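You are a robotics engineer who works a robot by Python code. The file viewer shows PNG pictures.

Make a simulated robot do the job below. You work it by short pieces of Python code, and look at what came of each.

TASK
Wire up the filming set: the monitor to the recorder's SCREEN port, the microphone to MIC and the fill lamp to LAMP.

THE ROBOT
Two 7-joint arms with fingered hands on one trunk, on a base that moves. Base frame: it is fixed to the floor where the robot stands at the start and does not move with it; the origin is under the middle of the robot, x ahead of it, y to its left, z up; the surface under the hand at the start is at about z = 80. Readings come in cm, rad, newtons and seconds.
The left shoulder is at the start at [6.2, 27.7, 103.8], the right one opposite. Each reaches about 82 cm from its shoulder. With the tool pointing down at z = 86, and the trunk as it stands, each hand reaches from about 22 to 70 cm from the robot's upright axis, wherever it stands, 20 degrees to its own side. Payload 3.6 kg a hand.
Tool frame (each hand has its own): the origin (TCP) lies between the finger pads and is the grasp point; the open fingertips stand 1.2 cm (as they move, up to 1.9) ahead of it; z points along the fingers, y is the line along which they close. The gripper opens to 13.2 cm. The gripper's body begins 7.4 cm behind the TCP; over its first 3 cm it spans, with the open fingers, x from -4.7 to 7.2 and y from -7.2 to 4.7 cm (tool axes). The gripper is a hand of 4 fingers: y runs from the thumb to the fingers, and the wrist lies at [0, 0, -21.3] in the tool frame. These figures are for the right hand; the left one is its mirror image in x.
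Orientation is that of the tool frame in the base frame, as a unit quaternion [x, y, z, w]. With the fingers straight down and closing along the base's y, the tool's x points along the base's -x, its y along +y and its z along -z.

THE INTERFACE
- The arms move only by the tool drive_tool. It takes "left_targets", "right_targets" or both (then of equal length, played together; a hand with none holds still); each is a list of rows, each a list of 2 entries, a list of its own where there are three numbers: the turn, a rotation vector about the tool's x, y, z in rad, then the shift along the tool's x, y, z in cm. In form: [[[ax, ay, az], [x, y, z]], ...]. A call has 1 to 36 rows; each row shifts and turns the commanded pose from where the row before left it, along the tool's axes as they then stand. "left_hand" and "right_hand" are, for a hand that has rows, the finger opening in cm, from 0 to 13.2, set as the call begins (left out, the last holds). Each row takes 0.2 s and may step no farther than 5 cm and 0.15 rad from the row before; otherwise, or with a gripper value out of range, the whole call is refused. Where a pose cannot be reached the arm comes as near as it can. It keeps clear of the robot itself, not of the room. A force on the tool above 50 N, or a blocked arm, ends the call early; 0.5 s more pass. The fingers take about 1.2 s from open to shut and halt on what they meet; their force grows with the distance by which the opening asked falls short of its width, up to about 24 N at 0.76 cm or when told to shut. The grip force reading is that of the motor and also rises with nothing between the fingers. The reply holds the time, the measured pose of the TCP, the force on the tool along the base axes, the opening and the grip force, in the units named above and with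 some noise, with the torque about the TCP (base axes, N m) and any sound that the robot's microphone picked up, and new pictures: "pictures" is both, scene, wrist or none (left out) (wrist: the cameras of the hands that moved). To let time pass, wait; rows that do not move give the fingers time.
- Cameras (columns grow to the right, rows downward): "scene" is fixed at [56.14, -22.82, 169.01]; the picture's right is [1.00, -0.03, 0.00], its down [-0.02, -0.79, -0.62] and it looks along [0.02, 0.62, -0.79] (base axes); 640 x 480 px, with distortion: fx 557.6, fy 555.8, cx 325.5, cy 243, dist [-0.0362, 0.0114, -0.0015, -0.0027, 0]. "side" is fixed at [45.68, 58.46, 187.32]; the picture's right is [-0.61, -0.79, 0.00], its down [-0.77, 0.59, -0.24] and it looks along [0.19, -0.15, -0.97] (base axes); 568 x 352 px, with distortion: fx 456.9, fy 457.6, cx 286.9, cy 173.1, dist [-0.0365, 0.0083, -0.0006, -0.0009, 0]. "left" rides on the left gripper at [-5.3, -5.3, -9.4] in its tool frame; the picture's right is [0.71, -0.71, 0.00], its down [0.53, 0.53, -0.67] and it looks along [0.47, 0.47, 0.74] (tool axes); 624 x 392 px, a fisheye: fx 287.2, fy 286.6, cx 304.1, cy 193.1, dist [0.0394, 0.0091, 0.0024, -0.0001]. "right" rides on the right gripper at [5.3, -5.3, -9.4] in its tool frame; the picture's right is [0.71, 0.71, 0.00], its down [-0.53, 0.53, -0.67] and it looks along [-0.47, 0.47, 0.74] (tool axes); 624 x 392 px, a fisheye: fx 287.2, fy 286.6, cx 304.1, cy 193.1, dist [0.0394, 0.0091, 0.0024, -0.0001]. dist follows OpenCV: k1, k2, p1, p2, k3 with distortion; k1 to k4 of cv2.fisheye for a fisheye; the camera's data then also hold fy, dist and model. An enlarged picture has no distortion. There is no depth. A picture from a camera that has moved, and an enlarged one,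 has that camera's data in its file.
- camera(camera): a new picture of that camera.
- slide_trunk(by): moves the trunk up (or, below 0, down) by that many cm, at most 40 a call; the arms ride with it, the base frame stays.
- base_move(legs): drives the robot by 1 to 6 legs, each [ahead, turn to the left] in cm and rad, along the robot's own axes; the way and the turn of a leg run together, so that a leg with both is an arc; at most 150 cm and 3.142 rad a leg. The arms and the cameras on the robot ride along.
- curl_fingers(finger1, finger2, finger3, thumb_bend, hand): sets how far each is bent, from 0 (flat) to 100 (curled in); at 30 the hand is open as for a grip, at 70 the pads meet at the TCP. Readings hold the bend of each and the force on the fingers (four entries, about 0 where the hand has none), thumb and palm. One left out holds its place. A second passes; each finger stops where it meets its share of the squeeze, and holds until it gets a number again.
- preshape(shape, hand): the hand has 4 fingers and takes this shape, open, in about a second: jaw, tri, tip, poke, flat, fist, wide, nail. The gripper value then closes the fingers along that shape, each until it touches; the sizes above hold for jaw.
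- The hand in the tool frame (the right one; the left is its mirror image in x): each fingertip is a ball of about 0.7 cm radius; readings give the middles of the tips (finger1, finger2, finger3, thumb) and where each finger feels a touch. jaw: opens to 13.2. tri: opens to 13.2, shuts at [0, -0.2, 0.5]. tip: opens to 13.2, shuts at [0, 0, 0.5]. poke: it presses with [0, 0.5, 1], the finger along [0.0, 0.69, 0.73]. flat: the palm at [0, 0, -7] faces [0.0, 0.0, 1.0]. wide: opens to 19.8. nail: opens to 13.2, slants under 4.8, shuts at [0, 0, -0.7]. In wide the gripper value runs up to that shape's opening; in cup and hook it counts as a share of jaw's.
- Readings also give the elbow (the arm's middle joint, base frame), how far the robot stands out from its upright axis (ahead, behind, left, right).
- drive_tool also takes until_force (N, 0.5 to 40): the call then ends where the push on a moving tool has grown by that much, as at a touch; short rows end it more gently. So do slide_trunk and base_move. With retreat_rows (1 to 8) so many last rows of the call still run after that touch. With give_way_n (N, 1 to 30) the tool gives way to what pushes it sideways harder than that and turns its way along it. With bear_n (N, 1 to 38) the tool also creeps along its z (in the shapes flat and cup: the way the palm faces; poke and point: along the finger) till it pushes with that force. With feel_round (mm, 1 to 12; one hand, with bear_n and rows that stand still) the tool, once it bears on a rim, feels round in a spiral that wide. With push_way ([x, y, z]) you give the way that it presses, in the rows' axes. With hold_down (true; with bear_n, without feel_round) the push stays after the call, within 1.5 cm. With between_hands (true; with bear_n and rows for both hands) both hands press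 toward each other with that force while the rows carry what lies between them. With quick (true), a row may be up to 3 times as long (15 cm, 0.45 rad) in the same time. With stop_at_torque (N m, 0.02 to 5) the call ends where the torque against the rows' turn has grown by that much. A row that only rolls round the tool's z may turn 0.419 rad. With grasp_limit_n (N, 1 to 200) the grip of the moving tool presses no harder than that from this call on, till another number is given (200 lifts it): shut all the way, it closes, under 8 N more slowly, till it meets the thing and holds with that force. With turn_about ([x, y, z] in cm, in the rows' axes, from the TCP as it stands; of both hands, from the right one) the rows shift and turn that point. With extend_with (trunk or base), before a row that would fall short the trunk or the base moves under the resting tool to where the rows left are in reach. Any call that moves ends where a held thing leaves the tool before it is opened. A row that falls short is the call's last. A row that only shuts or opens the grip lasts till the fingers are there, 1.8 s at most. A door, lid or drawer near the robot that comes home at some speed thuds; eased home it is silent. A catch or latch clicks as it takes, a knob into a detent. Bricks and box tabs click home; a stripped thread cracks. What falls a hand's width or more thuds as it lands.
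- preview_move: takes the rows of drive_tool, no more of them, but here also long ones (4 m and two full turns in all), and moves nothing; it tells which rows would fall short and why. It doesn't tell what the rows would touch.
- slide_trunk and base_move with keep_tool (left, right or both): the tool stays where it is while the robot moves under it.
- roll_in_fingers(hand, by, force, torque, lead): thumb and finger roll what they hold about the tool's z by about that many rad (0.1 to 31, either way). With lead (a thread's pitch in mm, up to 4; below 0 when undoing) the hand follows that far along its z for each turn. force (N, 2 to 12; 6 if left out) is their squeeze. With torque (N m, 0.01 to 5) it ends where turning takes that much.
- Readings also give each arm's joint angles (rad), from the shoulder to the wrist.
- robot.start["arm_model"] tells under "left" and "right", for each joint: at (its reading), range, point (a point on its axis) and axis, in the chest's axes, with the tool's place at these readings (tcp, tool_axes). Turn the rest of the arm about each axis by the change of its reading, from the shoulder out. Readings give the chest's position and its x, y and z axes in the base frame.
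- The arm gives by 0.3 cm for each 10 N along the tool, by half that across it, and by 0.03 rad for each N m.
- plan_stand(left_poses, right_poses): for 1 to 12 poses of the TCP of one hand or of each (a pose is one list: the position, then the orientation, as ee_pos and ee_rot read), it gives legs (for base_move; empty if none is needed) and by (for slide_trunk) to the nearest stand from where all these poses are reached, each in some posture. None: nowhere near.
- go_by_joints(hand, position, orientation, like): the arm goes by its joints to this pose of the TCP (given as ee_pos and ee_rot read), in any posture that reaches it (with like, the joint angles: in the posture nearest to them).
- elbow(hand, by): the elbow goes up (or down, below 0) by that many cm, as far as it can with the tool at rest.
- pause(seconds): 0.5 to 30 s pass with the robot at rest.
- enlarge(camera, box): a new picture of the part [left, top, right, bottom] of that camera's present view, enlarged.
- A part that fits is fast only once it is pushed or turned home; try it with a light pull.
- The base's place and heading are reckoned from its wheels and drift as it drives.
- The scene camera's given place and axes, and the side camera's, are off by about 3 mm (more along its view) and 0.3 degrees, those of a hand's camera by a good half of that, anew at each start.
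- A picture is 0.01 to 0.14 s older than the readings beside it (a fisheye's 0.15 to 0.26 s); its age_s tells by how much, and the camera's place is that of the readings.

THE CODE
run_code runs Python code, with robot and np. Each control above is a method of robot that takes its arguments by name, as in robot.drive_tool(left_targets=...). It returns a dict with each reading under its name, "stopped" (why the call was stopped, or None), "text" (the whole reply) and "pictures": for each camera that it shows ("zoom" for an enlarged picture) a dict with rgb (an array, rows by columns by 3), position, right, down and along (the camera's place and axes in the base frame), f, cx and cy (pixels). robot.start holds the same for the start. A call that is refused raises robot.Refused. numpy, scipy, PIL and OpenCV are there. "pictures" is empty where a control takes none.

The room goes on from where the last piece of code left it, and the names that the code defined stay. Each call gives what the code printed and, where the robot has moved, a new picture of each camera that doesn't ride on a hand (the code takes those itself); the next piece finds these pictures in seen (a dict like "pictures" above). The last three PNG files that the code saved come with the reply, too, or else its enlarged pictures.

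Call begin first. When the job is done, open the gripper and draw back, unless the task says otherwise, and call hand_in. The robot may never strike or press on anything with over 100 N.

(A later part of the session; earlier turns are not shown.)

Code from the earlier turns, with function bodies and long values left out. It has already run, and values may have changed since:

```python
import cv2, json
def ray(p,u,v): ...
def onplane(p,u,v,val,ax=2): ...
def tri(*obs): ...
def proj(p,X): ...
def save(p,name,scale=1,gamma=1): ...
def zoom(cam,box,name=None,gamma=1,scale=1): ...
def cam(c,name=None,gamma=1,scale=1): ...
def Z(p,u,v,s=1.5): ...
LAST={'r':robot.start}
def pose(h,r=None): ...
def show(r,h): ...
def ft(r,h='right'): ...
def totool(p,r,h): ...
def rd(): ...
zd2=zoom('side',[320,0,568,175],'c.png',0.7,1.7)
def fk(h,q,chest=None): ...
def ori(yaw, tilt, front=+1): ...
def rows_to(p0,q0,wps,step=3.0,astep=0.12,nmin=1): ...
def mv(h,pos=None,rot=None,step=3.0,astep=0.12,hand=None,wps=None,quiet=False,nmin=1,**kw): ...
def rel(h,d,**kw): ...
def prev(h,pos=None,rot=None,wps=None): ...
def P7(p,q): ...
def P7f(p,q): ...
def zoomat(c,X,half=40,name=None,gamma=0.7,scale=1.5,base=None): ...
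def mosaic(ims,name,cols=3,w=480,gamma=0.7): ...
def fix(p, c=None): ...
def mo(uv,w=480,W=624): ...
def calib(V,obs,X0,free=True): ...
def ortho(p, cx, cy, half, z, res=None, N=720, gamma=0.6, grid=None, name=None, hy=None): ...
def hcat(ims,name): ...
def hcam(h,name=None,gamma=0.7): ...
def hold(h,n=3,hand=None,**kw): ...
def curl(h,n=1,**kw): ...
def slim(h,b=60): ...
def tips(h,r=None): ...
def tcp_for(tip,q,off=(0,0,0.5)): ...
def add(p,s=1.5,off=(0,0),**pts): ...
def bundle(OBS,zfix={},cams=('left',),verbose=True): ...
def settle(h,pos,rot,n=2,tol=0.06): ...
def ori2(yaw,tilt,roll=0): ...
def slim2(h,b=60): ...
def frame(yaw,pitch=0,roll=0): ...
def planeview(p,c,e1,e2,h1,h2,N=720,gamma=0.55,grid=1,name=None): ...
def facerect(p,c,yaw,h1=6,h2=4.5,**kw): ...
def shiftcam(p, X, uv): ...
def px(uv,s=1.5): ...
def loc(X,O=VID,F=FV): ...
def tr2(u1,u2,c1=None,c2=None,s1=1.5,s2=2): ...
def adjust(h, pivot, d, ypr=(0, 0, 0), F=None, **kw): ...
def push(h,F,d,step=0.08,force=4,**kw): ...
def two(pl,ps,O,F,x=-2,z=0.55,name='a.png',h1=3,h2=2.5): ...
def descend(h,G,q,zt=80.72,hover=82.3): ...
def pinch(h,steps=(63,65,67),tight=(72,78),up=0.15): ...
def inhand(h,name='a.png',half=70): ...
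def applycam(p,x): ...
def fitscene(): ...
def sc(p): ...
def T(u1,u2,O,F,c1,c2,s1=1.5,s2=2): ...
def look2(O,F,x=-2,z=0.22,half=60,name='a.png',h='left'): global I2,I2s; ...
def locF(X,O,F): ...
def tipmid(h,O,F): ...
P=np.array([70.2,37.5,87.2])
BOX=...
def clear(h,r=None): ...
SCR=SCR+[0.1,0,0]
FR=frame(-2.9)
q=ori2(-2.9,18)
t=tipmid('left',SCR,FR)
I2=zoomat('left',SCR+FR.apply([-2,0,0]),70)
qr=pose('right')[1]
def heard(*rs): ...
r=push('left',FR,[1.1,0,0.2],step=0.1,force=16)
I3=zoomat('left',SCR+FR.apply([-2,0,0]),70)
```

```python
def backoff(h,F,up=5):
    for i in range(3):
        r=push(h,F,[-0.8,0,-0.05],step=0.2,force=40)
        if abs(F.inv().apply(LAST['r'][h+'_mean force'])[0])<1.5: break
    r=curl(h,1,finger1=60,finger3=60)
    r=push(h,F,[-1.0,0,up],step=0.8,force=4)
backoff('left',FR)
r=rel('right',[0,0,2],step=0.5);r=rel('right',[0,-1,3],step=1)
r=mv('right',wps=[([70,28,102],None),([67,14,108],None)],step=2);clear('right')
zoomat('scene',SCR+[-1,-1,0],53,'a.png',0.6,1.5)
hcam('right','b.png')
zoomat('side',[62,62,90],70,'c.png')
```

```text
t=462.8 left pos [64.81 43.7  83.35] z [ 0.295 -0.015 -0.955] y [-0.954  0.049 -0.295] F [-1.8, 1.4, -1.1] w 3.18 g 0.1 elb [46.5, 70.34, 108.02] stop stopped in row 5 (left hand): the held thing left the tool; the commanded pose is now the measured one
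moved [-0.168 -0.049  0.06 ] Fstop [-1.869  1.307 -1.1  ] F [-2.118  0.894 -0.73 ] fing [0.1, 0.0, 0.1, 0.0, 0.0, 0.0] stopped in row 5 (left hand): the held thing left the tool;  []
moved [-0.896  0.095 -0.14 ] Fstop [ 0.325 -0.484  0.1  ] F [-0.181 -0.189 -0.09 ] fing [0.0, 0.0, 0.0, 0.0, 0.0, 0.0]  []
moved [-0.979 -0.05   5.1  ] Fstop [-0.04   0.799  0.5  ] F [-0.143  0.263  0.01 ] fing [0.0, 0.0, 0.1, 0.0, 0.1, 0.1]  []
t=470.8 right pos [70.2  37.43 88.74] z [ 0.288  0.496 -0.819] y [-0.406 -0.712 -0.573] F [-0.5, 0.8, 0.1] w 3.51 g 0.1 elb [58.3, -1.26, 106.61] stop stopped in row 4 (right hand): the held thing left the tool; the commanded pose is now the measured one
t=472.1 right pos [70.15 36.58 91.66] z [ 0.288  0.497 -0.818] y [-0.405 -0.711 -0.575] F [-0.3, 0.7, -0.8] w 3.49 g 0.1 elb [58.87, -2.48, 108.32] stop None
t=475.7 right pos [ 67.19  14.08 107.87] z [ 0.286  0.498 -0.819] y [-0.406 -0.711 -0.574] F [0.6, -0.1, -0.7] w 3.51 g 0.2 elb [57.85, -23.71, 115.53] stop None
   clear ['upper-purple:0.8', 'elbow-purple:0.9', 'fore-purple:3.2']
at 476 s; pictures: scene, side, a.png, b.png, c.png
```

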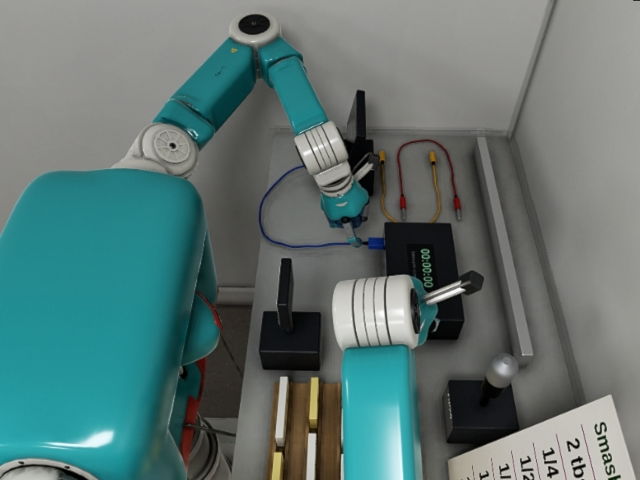

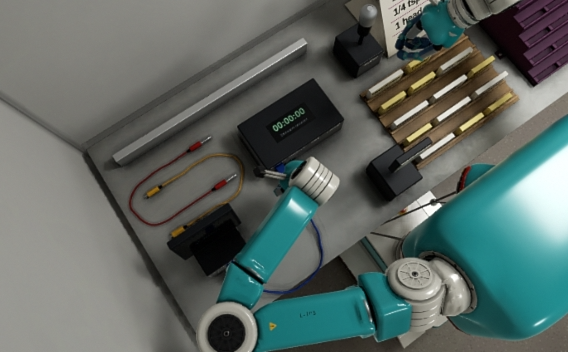

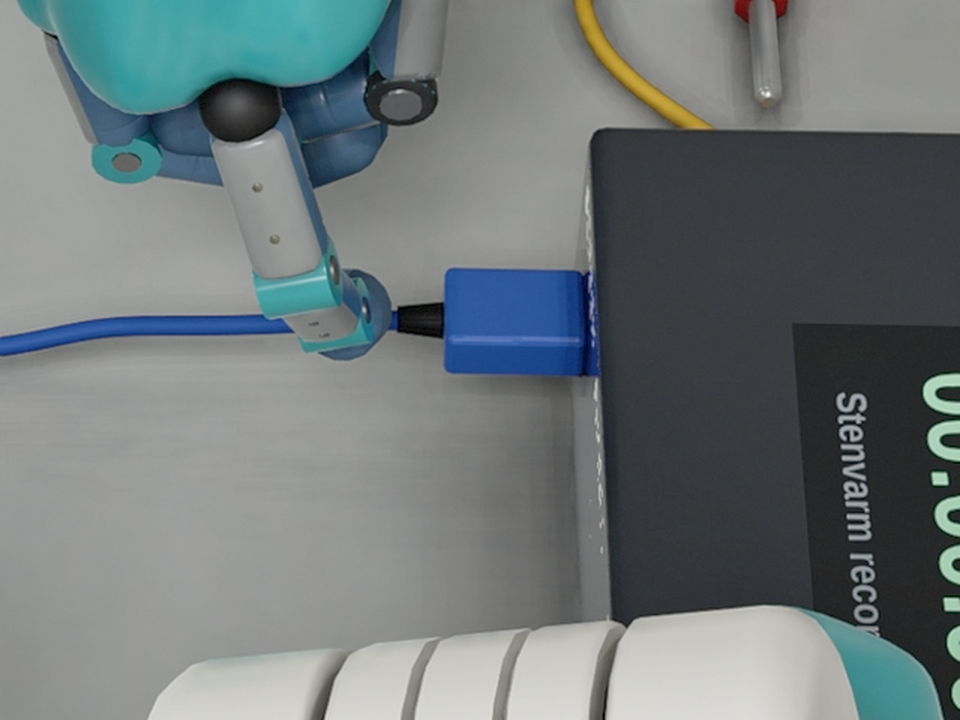

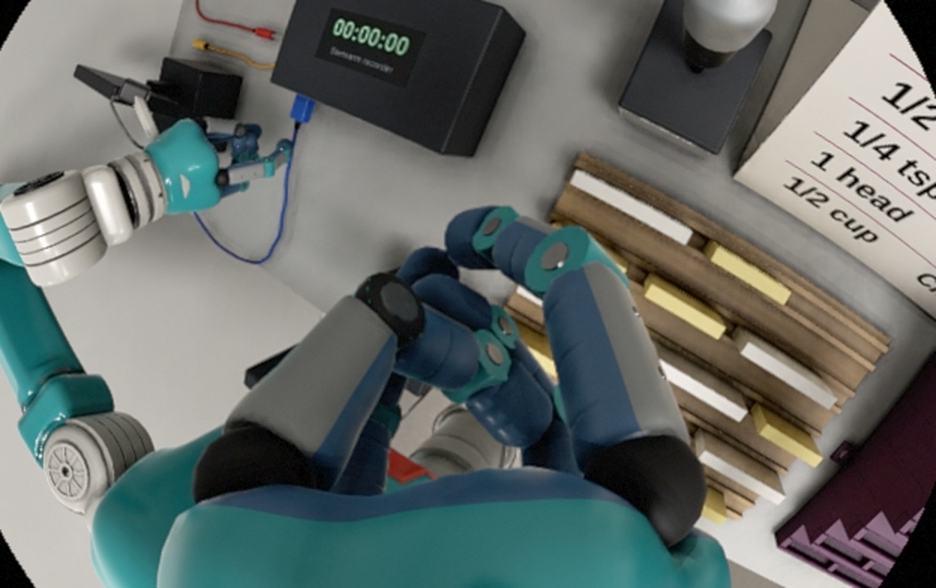

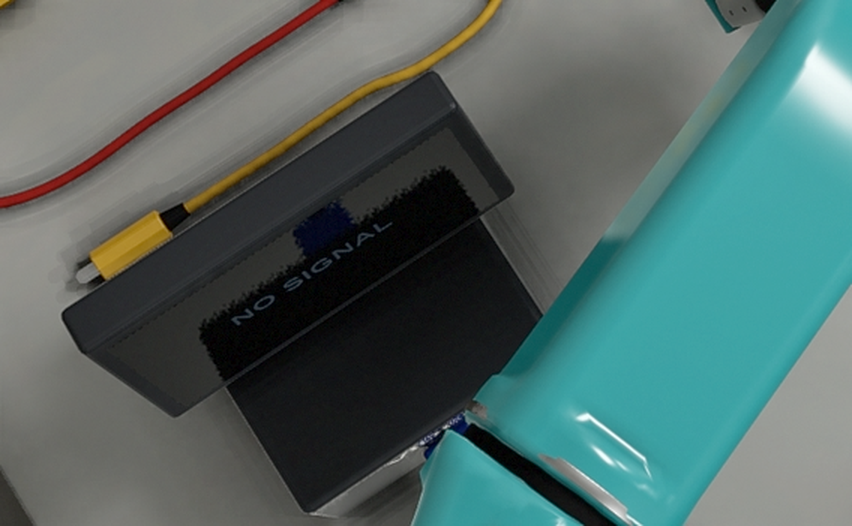

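```python
for uv in [(790,247),(775,183),(758,122),(743,62),(727,5)]:
    X=onplane(*Z(zd2,*uv,1.7),-22.5,1);print(X)
r0=robot.start['pictures']['right']
for uv in [(5,215),(55,125),(105,50),(140,5)]:
    print(onplane(*Z(r0,*uv),-22.5,1))
# reach tests
for n,G,yaw,t in [('yel far',[82.4,70.5],87,20),('yel far',[82.4,70.5],87,30),('yel near',[71,71.3],87,20),('red near',[73.8,57.2],-93,15),('red far',[85.4,57],-93,15),('red far lean',[85.4,57],-93,0)]:
    q=ori2(yaw,t);print(n);prev('left',wps=[([64,44,100],None),([G[0],G[1]-8,103],q),([*G,81.2],None)])
```

```text
[ 50.077 -22.5    81.665]
[ 54.259 -22.5    85.29 ]
[ 58.208 -22.5    88.402]
[ 61.847 -22.5    91.457]
[ 65.265 -22.5    94.135]
[ 68.519 -22.5   104.175]
[ 62.052 -22.5    99.301]
[ 56.424 -22.5    95.468]
[ 52.857 -22.5    93.091]
yel far
every row is in reach
left fingertips at the last pose, as now bent (base frame): [[80.1, 70.6, 80.9], [82.4, 70.1, 83.6], [84.7, 70.4, 80.9], [82.2, 66.9, 84.1]]
yel far
every row is in reach
left fingertips at the last pose, as now bent (base frame): [[80.1, 70.7, 80.9], [82.4, 69.7, 83.5], [84.7, 70.5, 80.9], [82.2, 66.4, 83.5]]
yel near
every row is in reach
left fingertips at the last pose, as now bent (base frame): [[68.7, 71.5, 80.8], [71.0, 71.0, 83.6], [73.3, 71.2, 80.8], [70.8, 67.7, 84.1]]
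red near
every row is in reach
left fingertips at the last pose, as now bent (base frame): [[76.1, 56.8, 80.8], [73.8, 57.0, 83.6], [71.5, 57.0, 80.8], [74.0, 60.2, 84.4]]
red far
every row is in reach
left fingertips at the last pose, as now bent (base frame): [[87.7, 56.5, 80.8], [85.4, 56.8, 83.6], [83.1, 56.8, 80.8], [85.6, 60.0, 84.4]]
red far lean
every row is in reach
left fingertips at the last pose, as now bent (base frame): [[87.7, 56.7, 80.8], [85.4, 56.2, 83.5], [83.1, 57.0, 80.8], [85.5, 59.1, 85.1]]
at 476 s; pictures: scene, side
```

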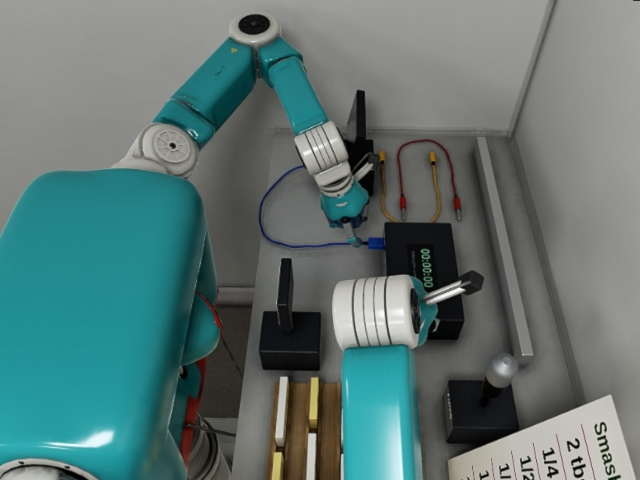

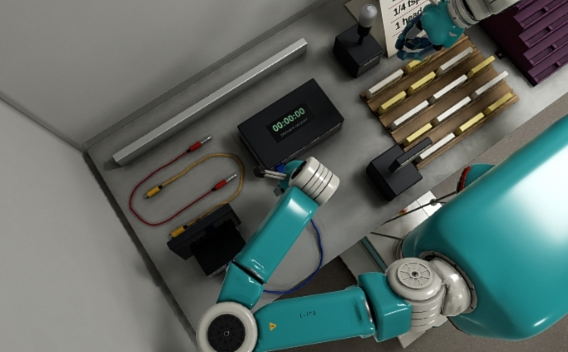

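```python
BOX['purple']=([45,-50,80],[60,-21,97]);BOX['purple2']=([60,-50,80],[73,-21,106])
r=mv('right',wps=[([64,2,113],ori2(30,35)),([61,-8,113],ori2(10,32))],step=2.5);clear('right')
r=mv('left',[66,44,100],None,step=2);clear('left')
r=mv('left',[74,47,100],ori2(45,20),step=2);clear('left')
r=mv('left',[82,58,97],ori2(87,20),step=2);clear('left');print(r['left_joint angles'])
r=robot.elbow(hand='left',by=10);show(r,'left');clear('left');print(r['left_joint angles'])
hcam('left','a.png')
```

```text
t=478.4 right pos [ 61.07  -8.07 112.87] z [ 0.52   0.093 -0.849] y [-0.837 -0.145 -0.528] F [-0.4, -0.1, 0.2] w 3.53 g 0.0 elb [45.63, -36.73, 120.89] stop None
   clear []
t=480.4 left pos [ 66.17  43.89 100.22] z [ 0.295 -0.017 -0.955] y [-0.954  0.049 -0.295] F [0.3, 0.3, 0.4] w 3.95 g 0.1 elb [46.79, 69.44, 114.91] stop None
   clear ['elbow-wall:5.1']
t=483.1 left pos [73.76 46.95 99.83] z [ 0.243  0.242 -0.939] y [-0.664 -0.664 -0.343] F [-0.7, -0.8, -0.4] w 3.95 g 0.1 elb [52.6, 65.5, 114.95] stop None
   clear []
t=485.2 left pos [82.02 58.06 97.08] z [ 0.016  0.338 -0.941] y [-0.054 -0.939 -0.339] F [-0.8, 0.8, 0.4] w 3.95 g 0.0 elb [55.16, 62.47, 113.96] stop None
   clear []
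[1.497, 1.155, -1.192, 1.299, -1.777, 1.833, 1.972]
t=487.1 left pos [82.   58.1  97.05] z [ 0.02   0.338 -0.941] y [-0.055 -0.939 -0.339] F [0.1, 0.4, 0.2] w 3.95 g 0.0 elb [54.52, 58.9, 123.58] stop None
   clear []
[2.032, 1.117, -2.136, 1.297, -1.279, 1.414, 1.955]
at 487 s; pictures: scene, side, a.png
```

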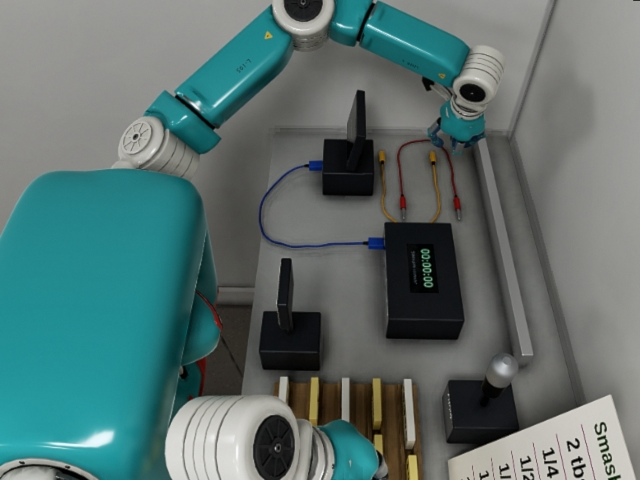

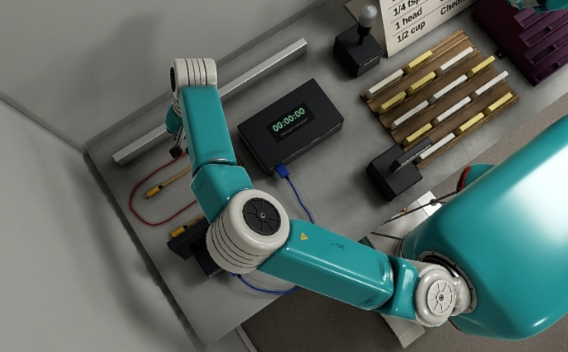

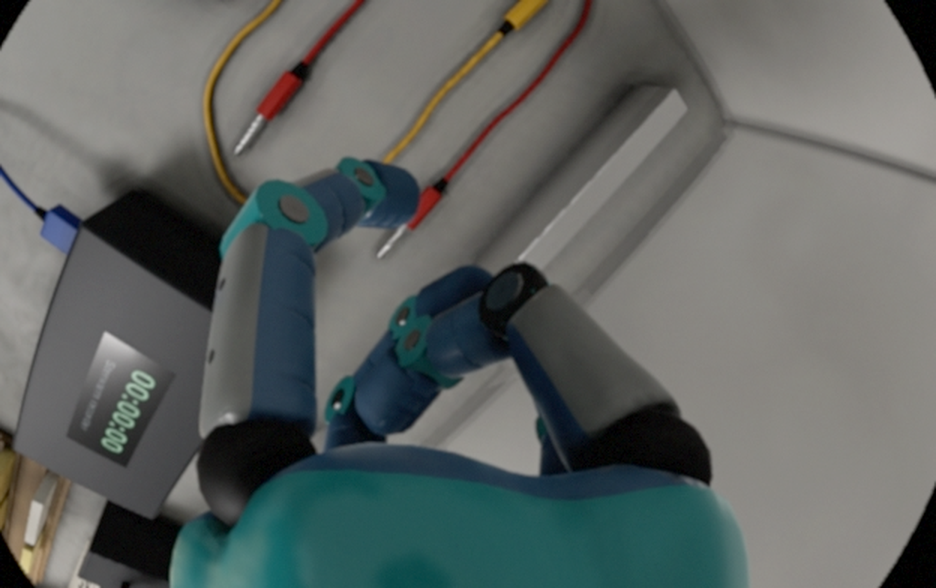

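```python
q=ori2(87,20)
r=mv('left',[82,66,91],q,step=2);clear('left')
r=mv('left',tcp_for([81.8,69,85],q),q,step=1.5,until_force=4);clear('left');rd()
Y1=zoomat('left',[81.9,70.8,80.7],55,'a.png')
ortho(Y1,81.9,70.8,4,80.65,name='b.png')
```

```text
t=488.6 left pos [81.88 66.   91.03] z [ 0.018  0.348 -0.937] y [-0.043 -0.936 -0.349] F [0.6, -0.5, -0.4] w 3.95 g 0.1 elb [54.12, 61.51, 119.81] stop None
   clear []
t=491.6 left pos [81.86 68.7  85.43] z [ 0.02  0.34 -0.94] y [-0.045 -0.939 -0.341] F [0.0, -0.2, 0.9] w 3.95 g 0.2 elb [54.85, 62.54, 117.22] stop None
   clear []
at 492 s; pictures: scene, side, a.png, b.png
```

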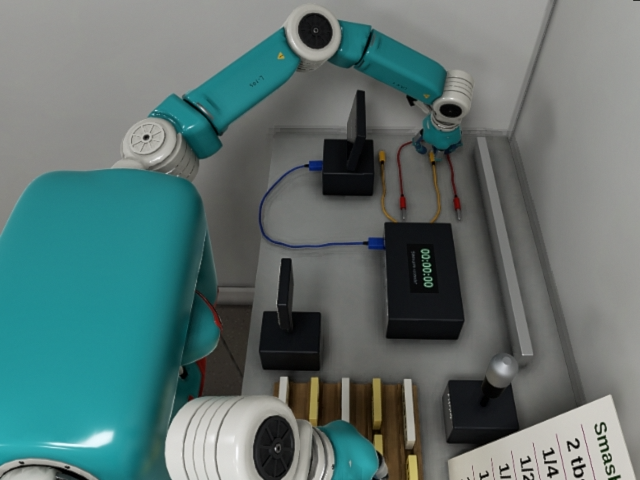

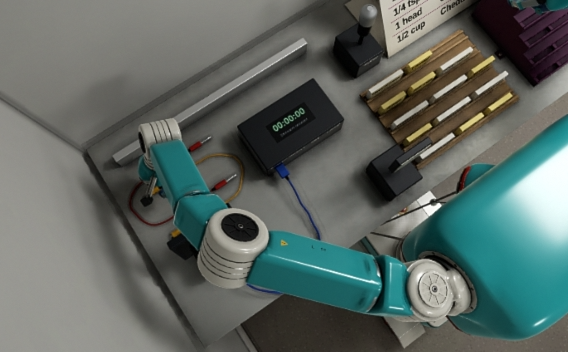

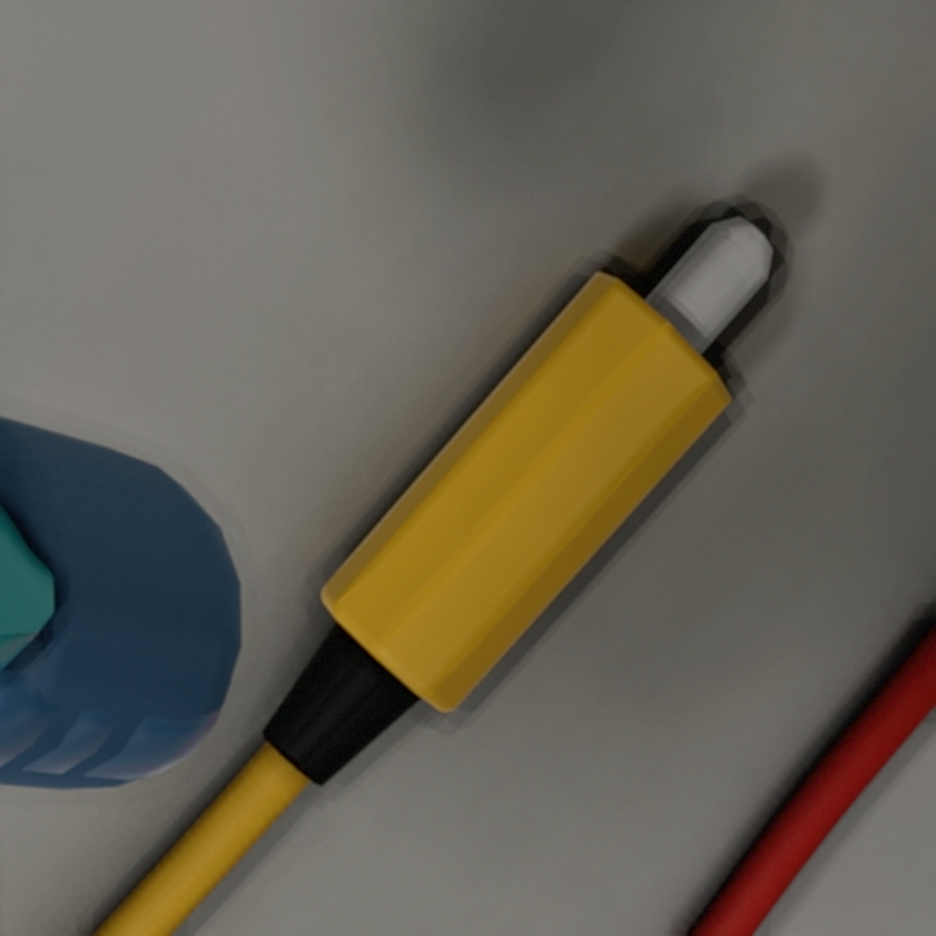

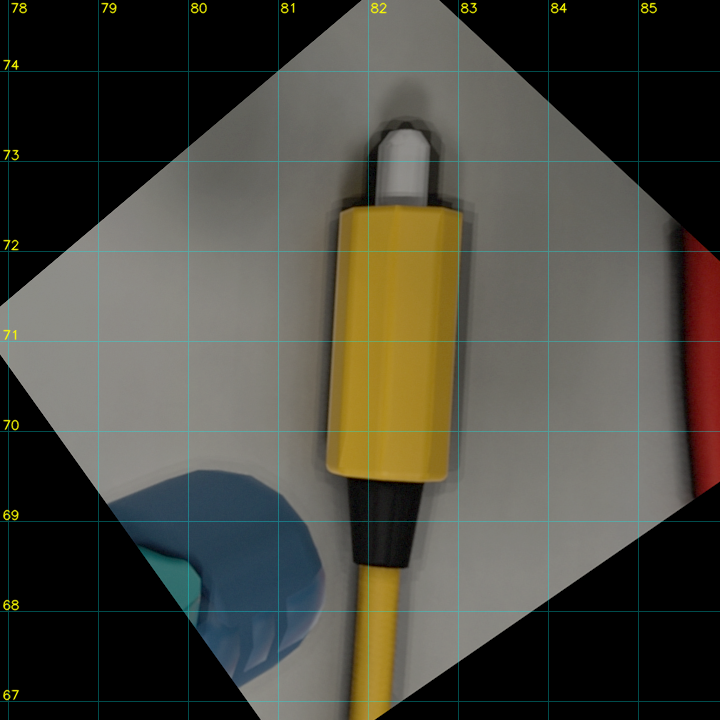

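```python
q=ori2(86.7,20);G=np.array([82.28,70.7])
curl('left',2,finger1=63,finger3=63)
descend('left',G,q);clear('left')
P2=zoomat('left',[*G,81],70,'a.png');ortho(P2,*G,4,80.65,name='b.png')
```

```text
t=498.4 left pos [82.28 70.48 82.67] z [ 0.022  0.348 -0.937] y [-0.053 -0.936 -0.349] F [0.5, -0.5, 0.2] w 3.73 g 0.2 elb [55.63, 62.04, 115.21] stop None
t=501.0 left pos [82.22 70.43 81.28] z [ 0.02   0.342 -0.939] y [-0.055 -0.938 -0.343] F [0.9, 0.5, 1.7] w 3.71 g 1.3 elb [55.93, 62.34, 114.37] stop stopped in row 10 (left hand): the force on the tool changed by as much as was asked; the commanded pose now lies on the row's line, as far along as the tool got
t=501.5 left pos [82.18 70.43 81.23] z [ 0.018  0.34  -0.94 ] y [-0.054 -0.939 -0.341] F [0.3, 0.7, 2.6] w 3.71 g 1.3 elb [55.83, 61.96, 114.01] stop None
[[80.34  70.682 80.766]
 [84.024 70.467 80.778]]
fingers [[-1.85, 0.02, 0.49], [-0.05, -0.64, -2.18], [1.84, 0.02, 0.47], [0.03, 2.35, -3.78]] [63.0, 87.0, 63.0, 100.0] 3.71 [0.8, 0.0, 1.2, 0.0, 0.0, 0.0] 1.3
   clear ['fore-screen:4.6']
at 501 s; pictures: scene, side, a.png, b.png
```

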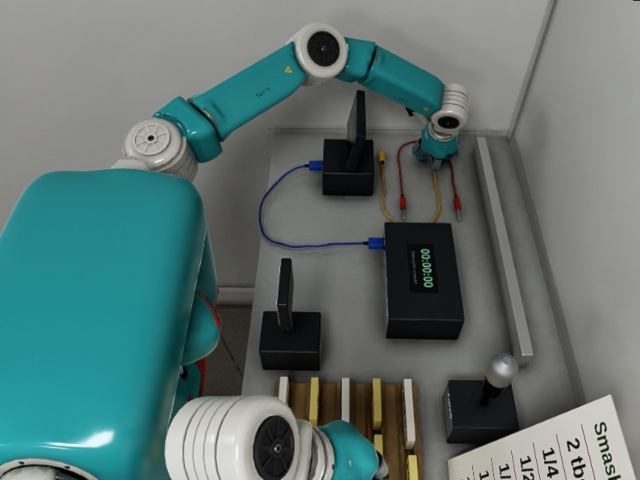

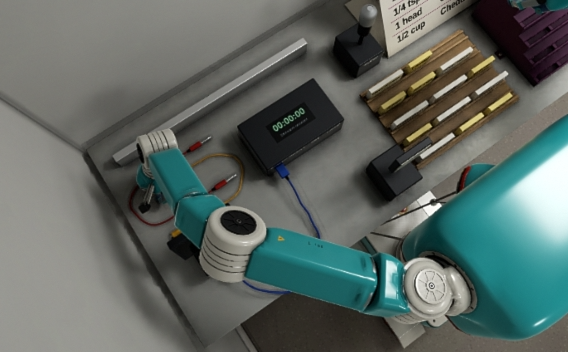

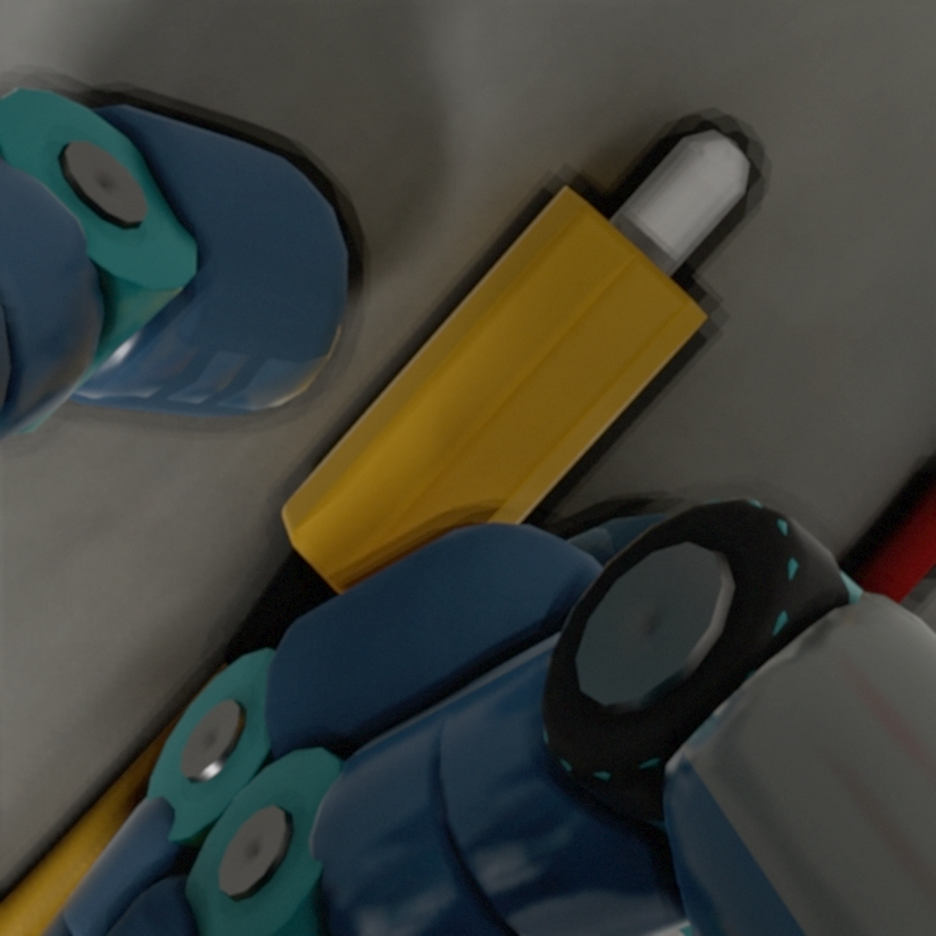

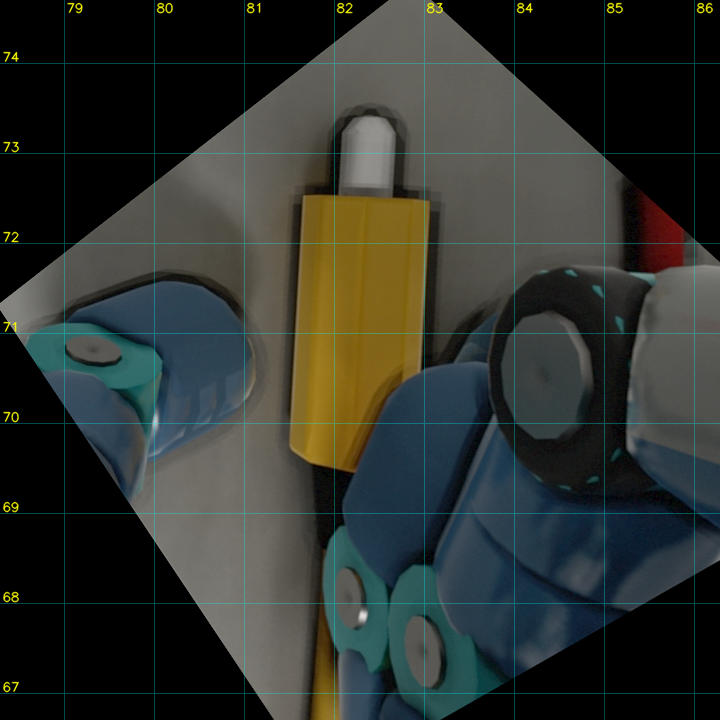

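```python
pinch('left',steps=(65,67,69,70),tight=(73,78),up=0.12)
H1=inhand('left');zoomat('scene',pose('left')[0],35,'b.png')
```

```text
t=502.7 left pos [82.02 70.51 81.52] z [ 0.018  0.34  -0.94 ] y [-0.056 -0.939 -0.341] F [-0.1, 0.0, -0.5] w 3.73 g 0.0 elb [55.82, 61.84, 114.43] stop stopped in row 2 (left hand): the held thing left the tool; the commanded pose is now the measured one
65 [-1.52, -0.01, 0.45] [1.48, -0.01, 0.54] [0.0, 0.0, 0.0, 0.1, 0.0, 0.0] [0.8, 0.0, -0.1]
67 [-1.19, 0.03, 0.53] [1.12, 0.0, 0.48] [0.4, 0.0, 0.7, 0.0, 0.0, 0.1] [-0.1, 0.7, -0.1]
69 [-1.07, 0.04, 0.71] [0.92, 0.01, 0.68] [3.3, 0.0, 3.3, 0.1, 0.0, 0.1] [-1.0, 0.0, 2.4]
70 [-1.07, 0.04, 0.71] [1.01, 0.04, 0.57] [4.9, 0.1, 5.1, 0.0, 0.0, 0.0] [-0.1, -0.4, 2.3]
[-1.07, 0.04, 0.71] [1.03, -0.09, 0.62] [3.9, 0.0, 3.9, 0.1, 0.1, 0.0] [0.2, 1.2, -0.4]
fingers [[-1.01, 0.02, 0.68], [-0.03, -0.61, -2.23], [0.93, -0.01, 0.62], [0.03, 2.35, -3.78]] [67.0, 87.0, 68.0, 100.0] 3.62 [5.9, 0.0, 5.7, 0.0, 0.0, 0.0] 5.0
at 513 s; pictures: scene, side, a.png, b.png
```

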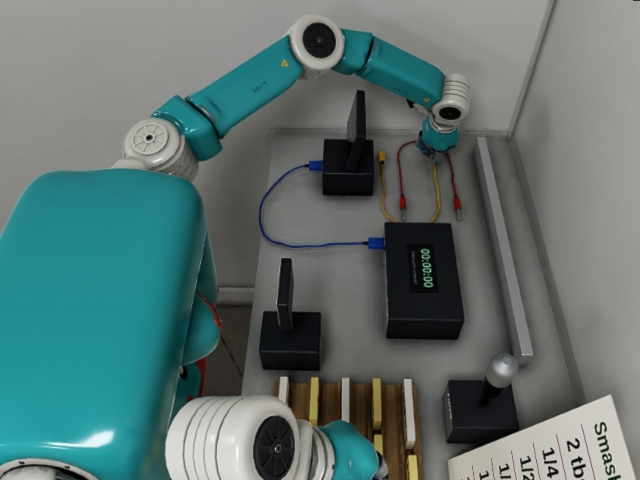

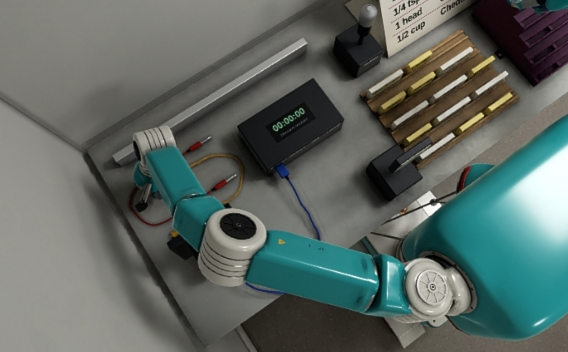

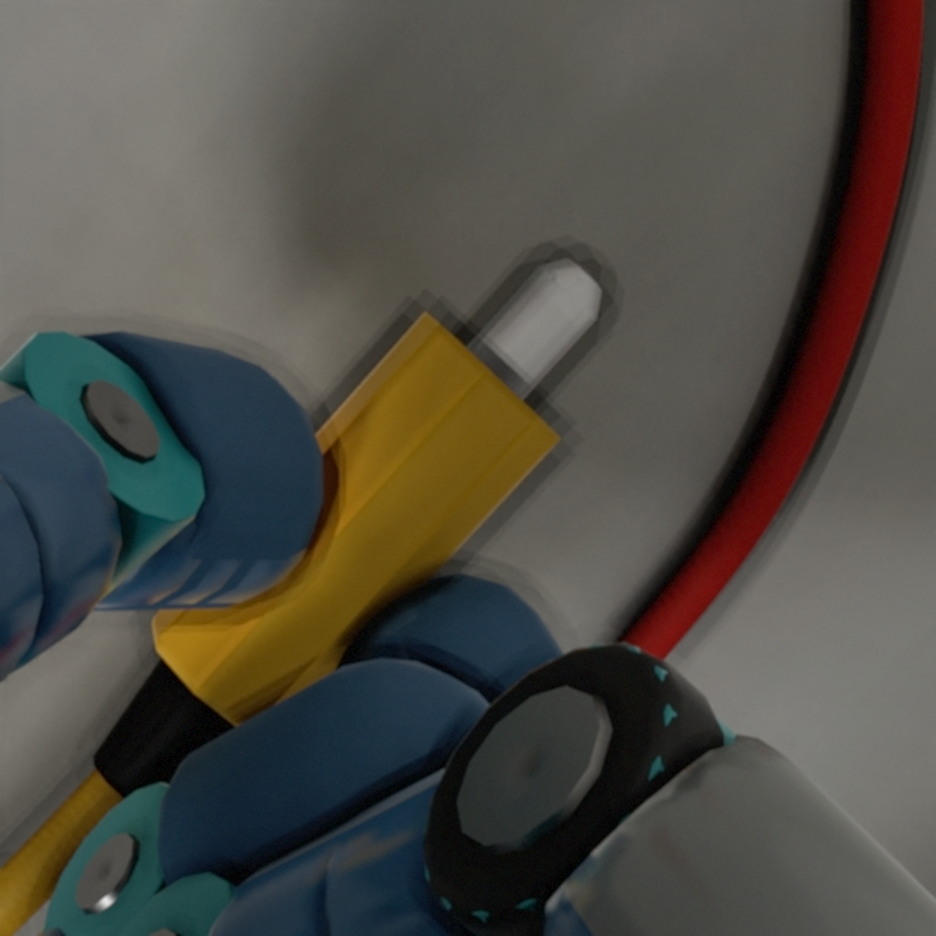

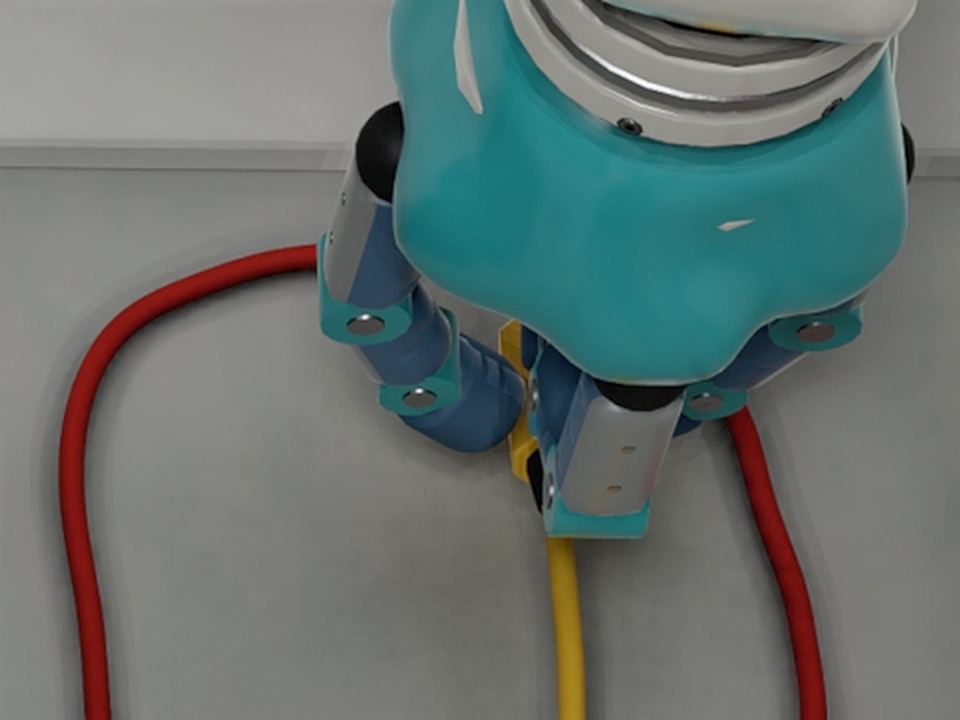

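```python
r=mv('left',wps=[([82,68,92],None),([80,56,99],ori2(80,20))],step=1.2,astep=0.06);clear('left');ft(r,'left')
zoom('scene',[300,100,500,250],'a.png',0.7,1.3)
r=mv('left',wps=[([75,43,101],ori2(45,20))],step=1.2,astep=0.06);clear('left');ft(r,'left')
zoom('scene',[280,100,520,280],'b.png',0.7,1.3)
```

```text
t=517.6 left pos [79.98 56.02 98.88] z [ 0.061  0.337 -0.94 ] y [-0.163 -0.925 -0.342] F [-0.3, 0.7, -0.4] w 3.62 g 5.7 elb [52.57, 59.71, 124.92] stop None
   clear []
fingers [[-1.01, 0.02, 0.68], [-0.03, -0.61, -2.23], [0.93, -0.01, 0.62], [0.03, 2.35, -3.78]] [67.0, 87.0, 68.0, 100.0] 3.62 [5.9, 0.1, 5.7, 0.0, 0.0, 0.0] 5.7
t=520.6 left pos [ 75.31  43.46 100.88] z [ 0.233  0.253 -0.939] y [-0.648 -0.68  -0.344] F [0.2, -0.3, 0.9] w 3.29 g 0.1 elb [51.08, 59.02, 128.04] stop stopped in row 12 (left hand): the held thing left the tool; the commanded pose is now the measured one
   clear []
fingers [[-0.42, -0.06, 0.41], [-0.03, -0.61, -2.23], [0.48, 0.05, 0.26], [0.03, 2.35, -3.78]] [71.0, 87.0, 71.0, 100.0] 3.29 [0.0, 0.0, 0.1, 0.0, 0.1, 0.0] 0.1
at 521 s; pictures: scene, side, a.png, b.png
```

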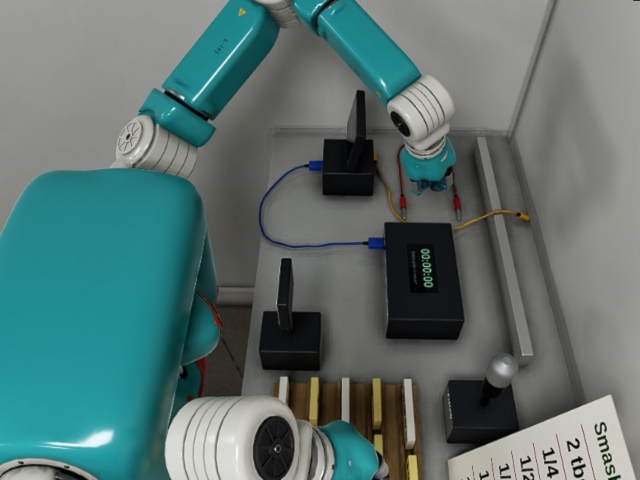

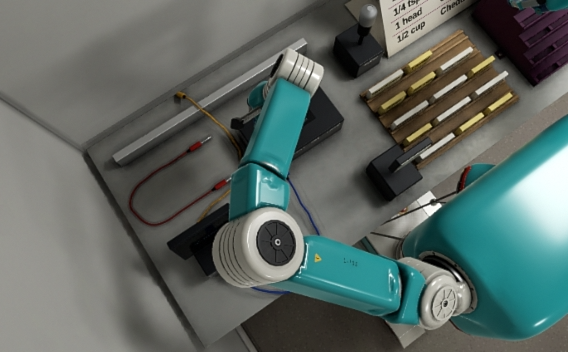

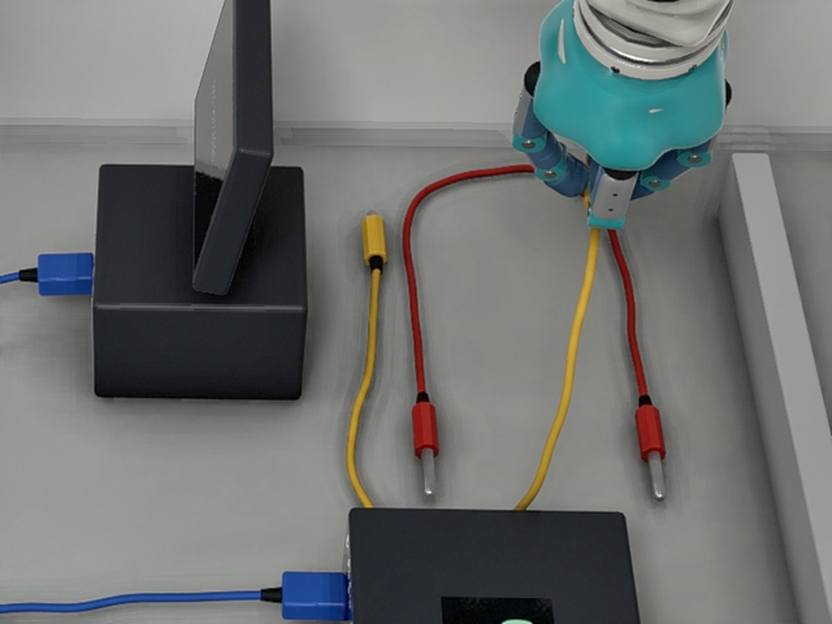

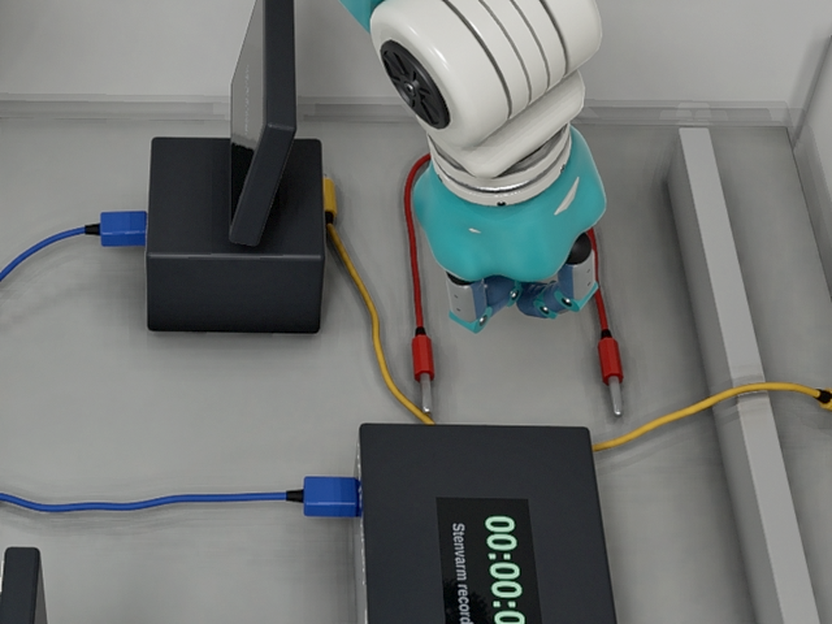

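```python
print(heard(r))
r=mv('left',[84,52,99],ori2(45,20),step=2);clear('left');rd()
s1=sc(zoom('scene',[430,170,560,268],'a.png',0.7,1.5))
l1=hcam('left','b.png')
l2=zoomat('left',[95,52,83],80,'c.png')
```

```text
['heard: thud']
t=522.7 left pos [84.04 51.84 99.07] z [ 0.248  0.242 -0.938] y [-0.665 -0.662 -0.347] F [-0.5, -0.2, 0.2] w 3.29 g 0.1 elb [53.27, 59.79, 124.42] stop None
   clear []
at 523 s; pictures: scene, side, a.png, b.png, c.png
```

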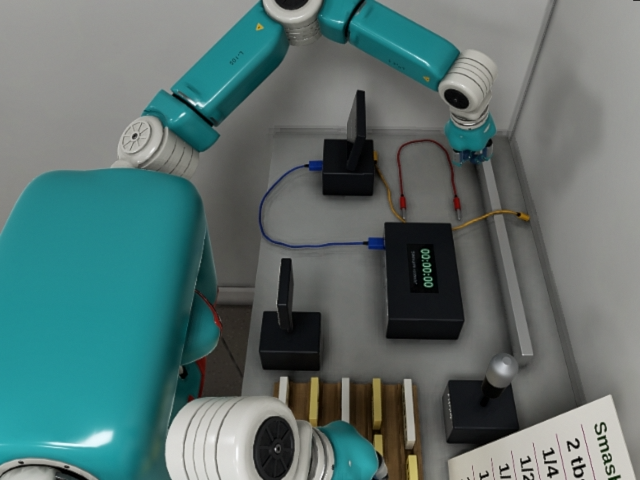

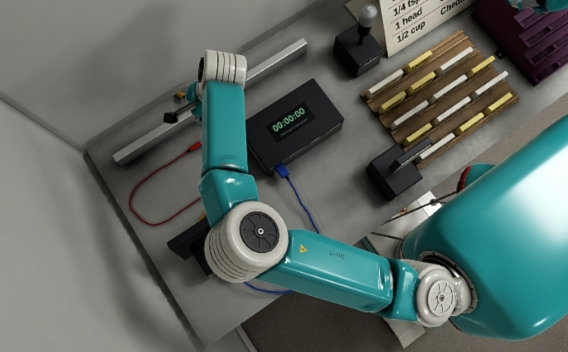

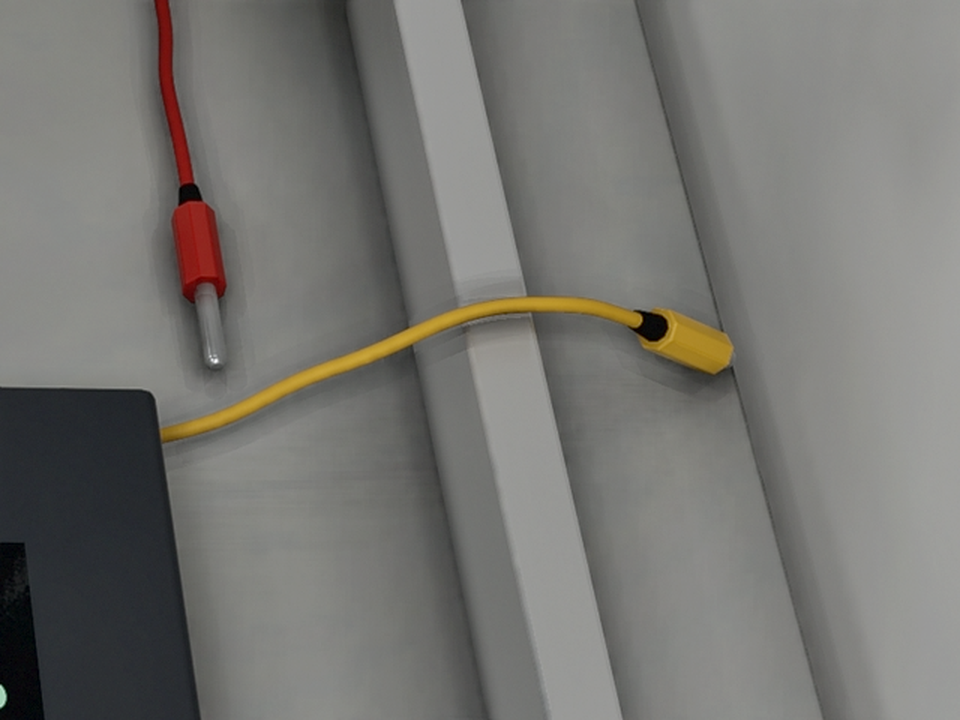

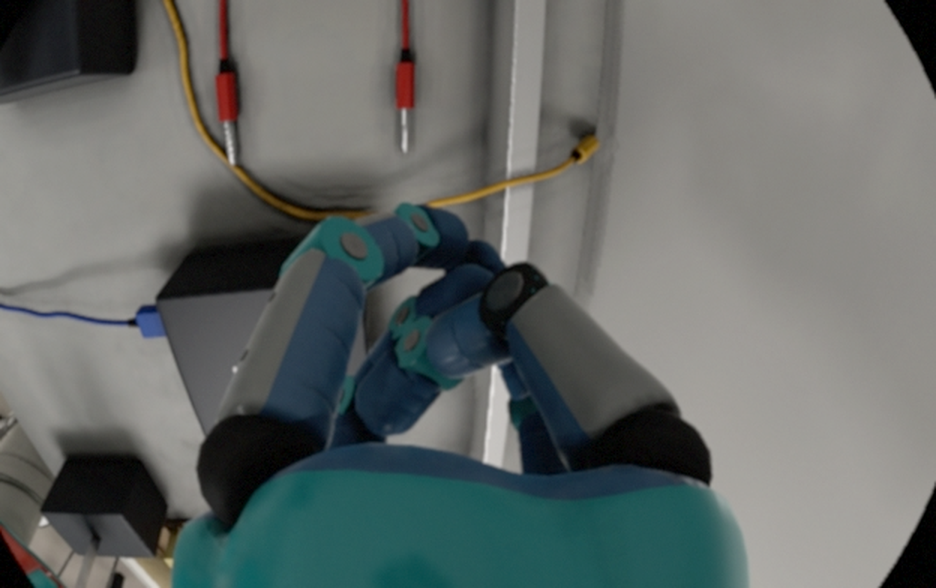

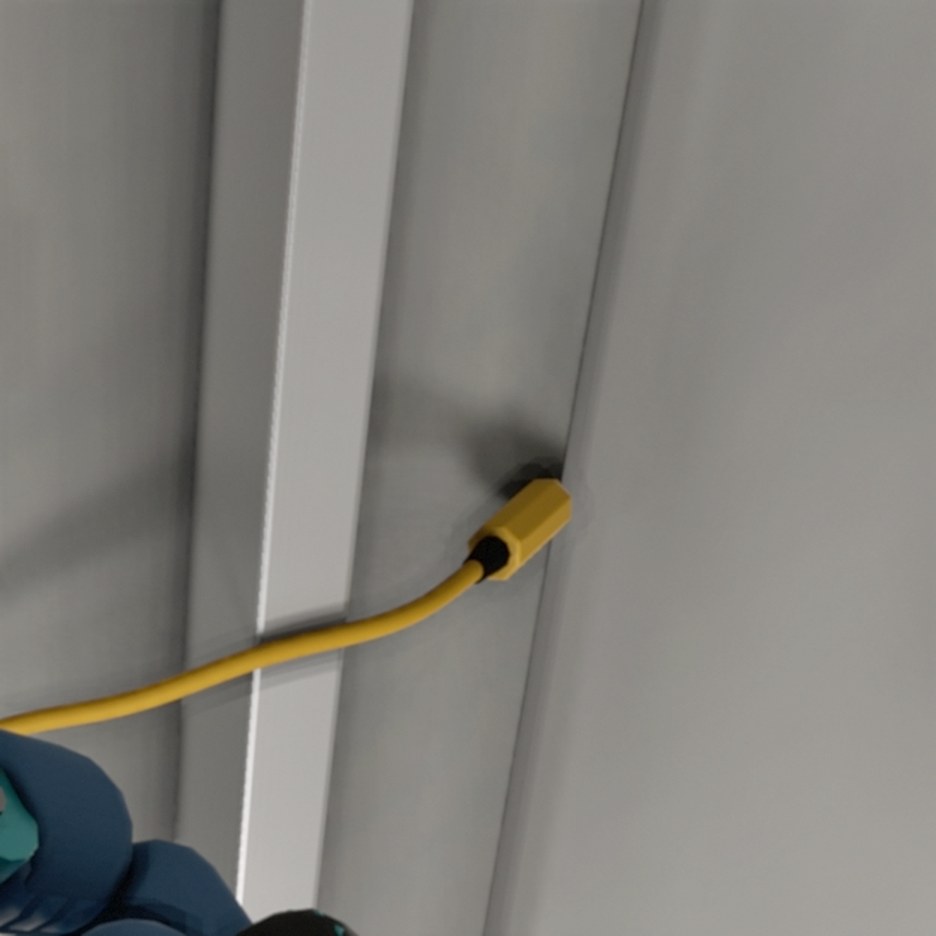

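```python
def colmask(p,col):
    hsv=cv2.cvtColor(p['rgb'],cv2.COLOR_RGB2HSV);H,S,V=[hsv[...,i].astype(int) for i in range(3)]
    if col=='y': return (H>14)&(H<32)&(S>140)&(V>60)
    if col=='r': return ((H<6)|(H>172))&(S>140)&(V>40)
    if col=='b': return (H>105)&(H<125)&(S>175)&(V>50)
def cable3d(p1,uvs,p2,col,zs=np.arange(80,92,0.03)):
    m=colmask(p2,col);q2=fix(p2);out=[]
    for uv in uvs:
        X=np.array([onplane(fix(p1),*uv,z) for z in zs[[0,-1]]]);X=X[0]+(X[1]-X[0])*np.linspace(0,1,len(zs))[:,None]
        u=proj(q2,X).round().astype(int);ok=(u[:,0]>=0)&(u[:,0]<m.shape[1])&(u[:,1]>=0)&(u[:,1]<m.shape[0])
        hit=np.zeros(len(X),bool);hit[ok]=m[u[ok,1],u[ok,0]]
        out.append(X[hit].mean(0) if hit.any() else None);print(uv,out[-1],np.ptp(X[hit][:,2]) if hit.any() else '')
    return out
curl('left',1,finger1=55,finger3=55);r=mv('left',[84,50,94],ori2(10,15),step=2);clear('left');rd()
l1=zoomat('left',[87,49.5,82.5],100,'a.png')
o=cable3d(s1,[px(u) for u in[(180,430),(240,409),(300,378),(360,357),(420,330),(480,308),(560,303)]],l1,'y')
```

```text
t=526.2 left pos [83.91 50.24 93.93] z [ 0.253  0.042 -0.967] y [-0.952 -0.167 -0.256] F [-0.8, -0.8, 0.1] w 4.29 g 0.1 elb [53.37, 62.0, 121.08] stop None
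   clear []
[119.833 286.5  ] [83.423 48.331 82.16 ] 0.36000000000001364
[159.833 272.5  ] [85.023 48.552 82.73 ] 0.36000000000001364
[199.833 251.833] [86.662 49.078 83.36 ] 0.36000000000001364
[239.833 237.833] [88.286 49.382 83.825] 0.3300000000000125
[279.833 219.833] [89.95  49.901 84.29 ] 0.4200000000000159
[319.833 205.167] [91.645 50.382 84.59 ] 0.30000000000001137
[373.167 201.833] [93.976 50.668 84.38 ] 0.36000000000001364
at 527 s; pictures: scene, side, a.png
```

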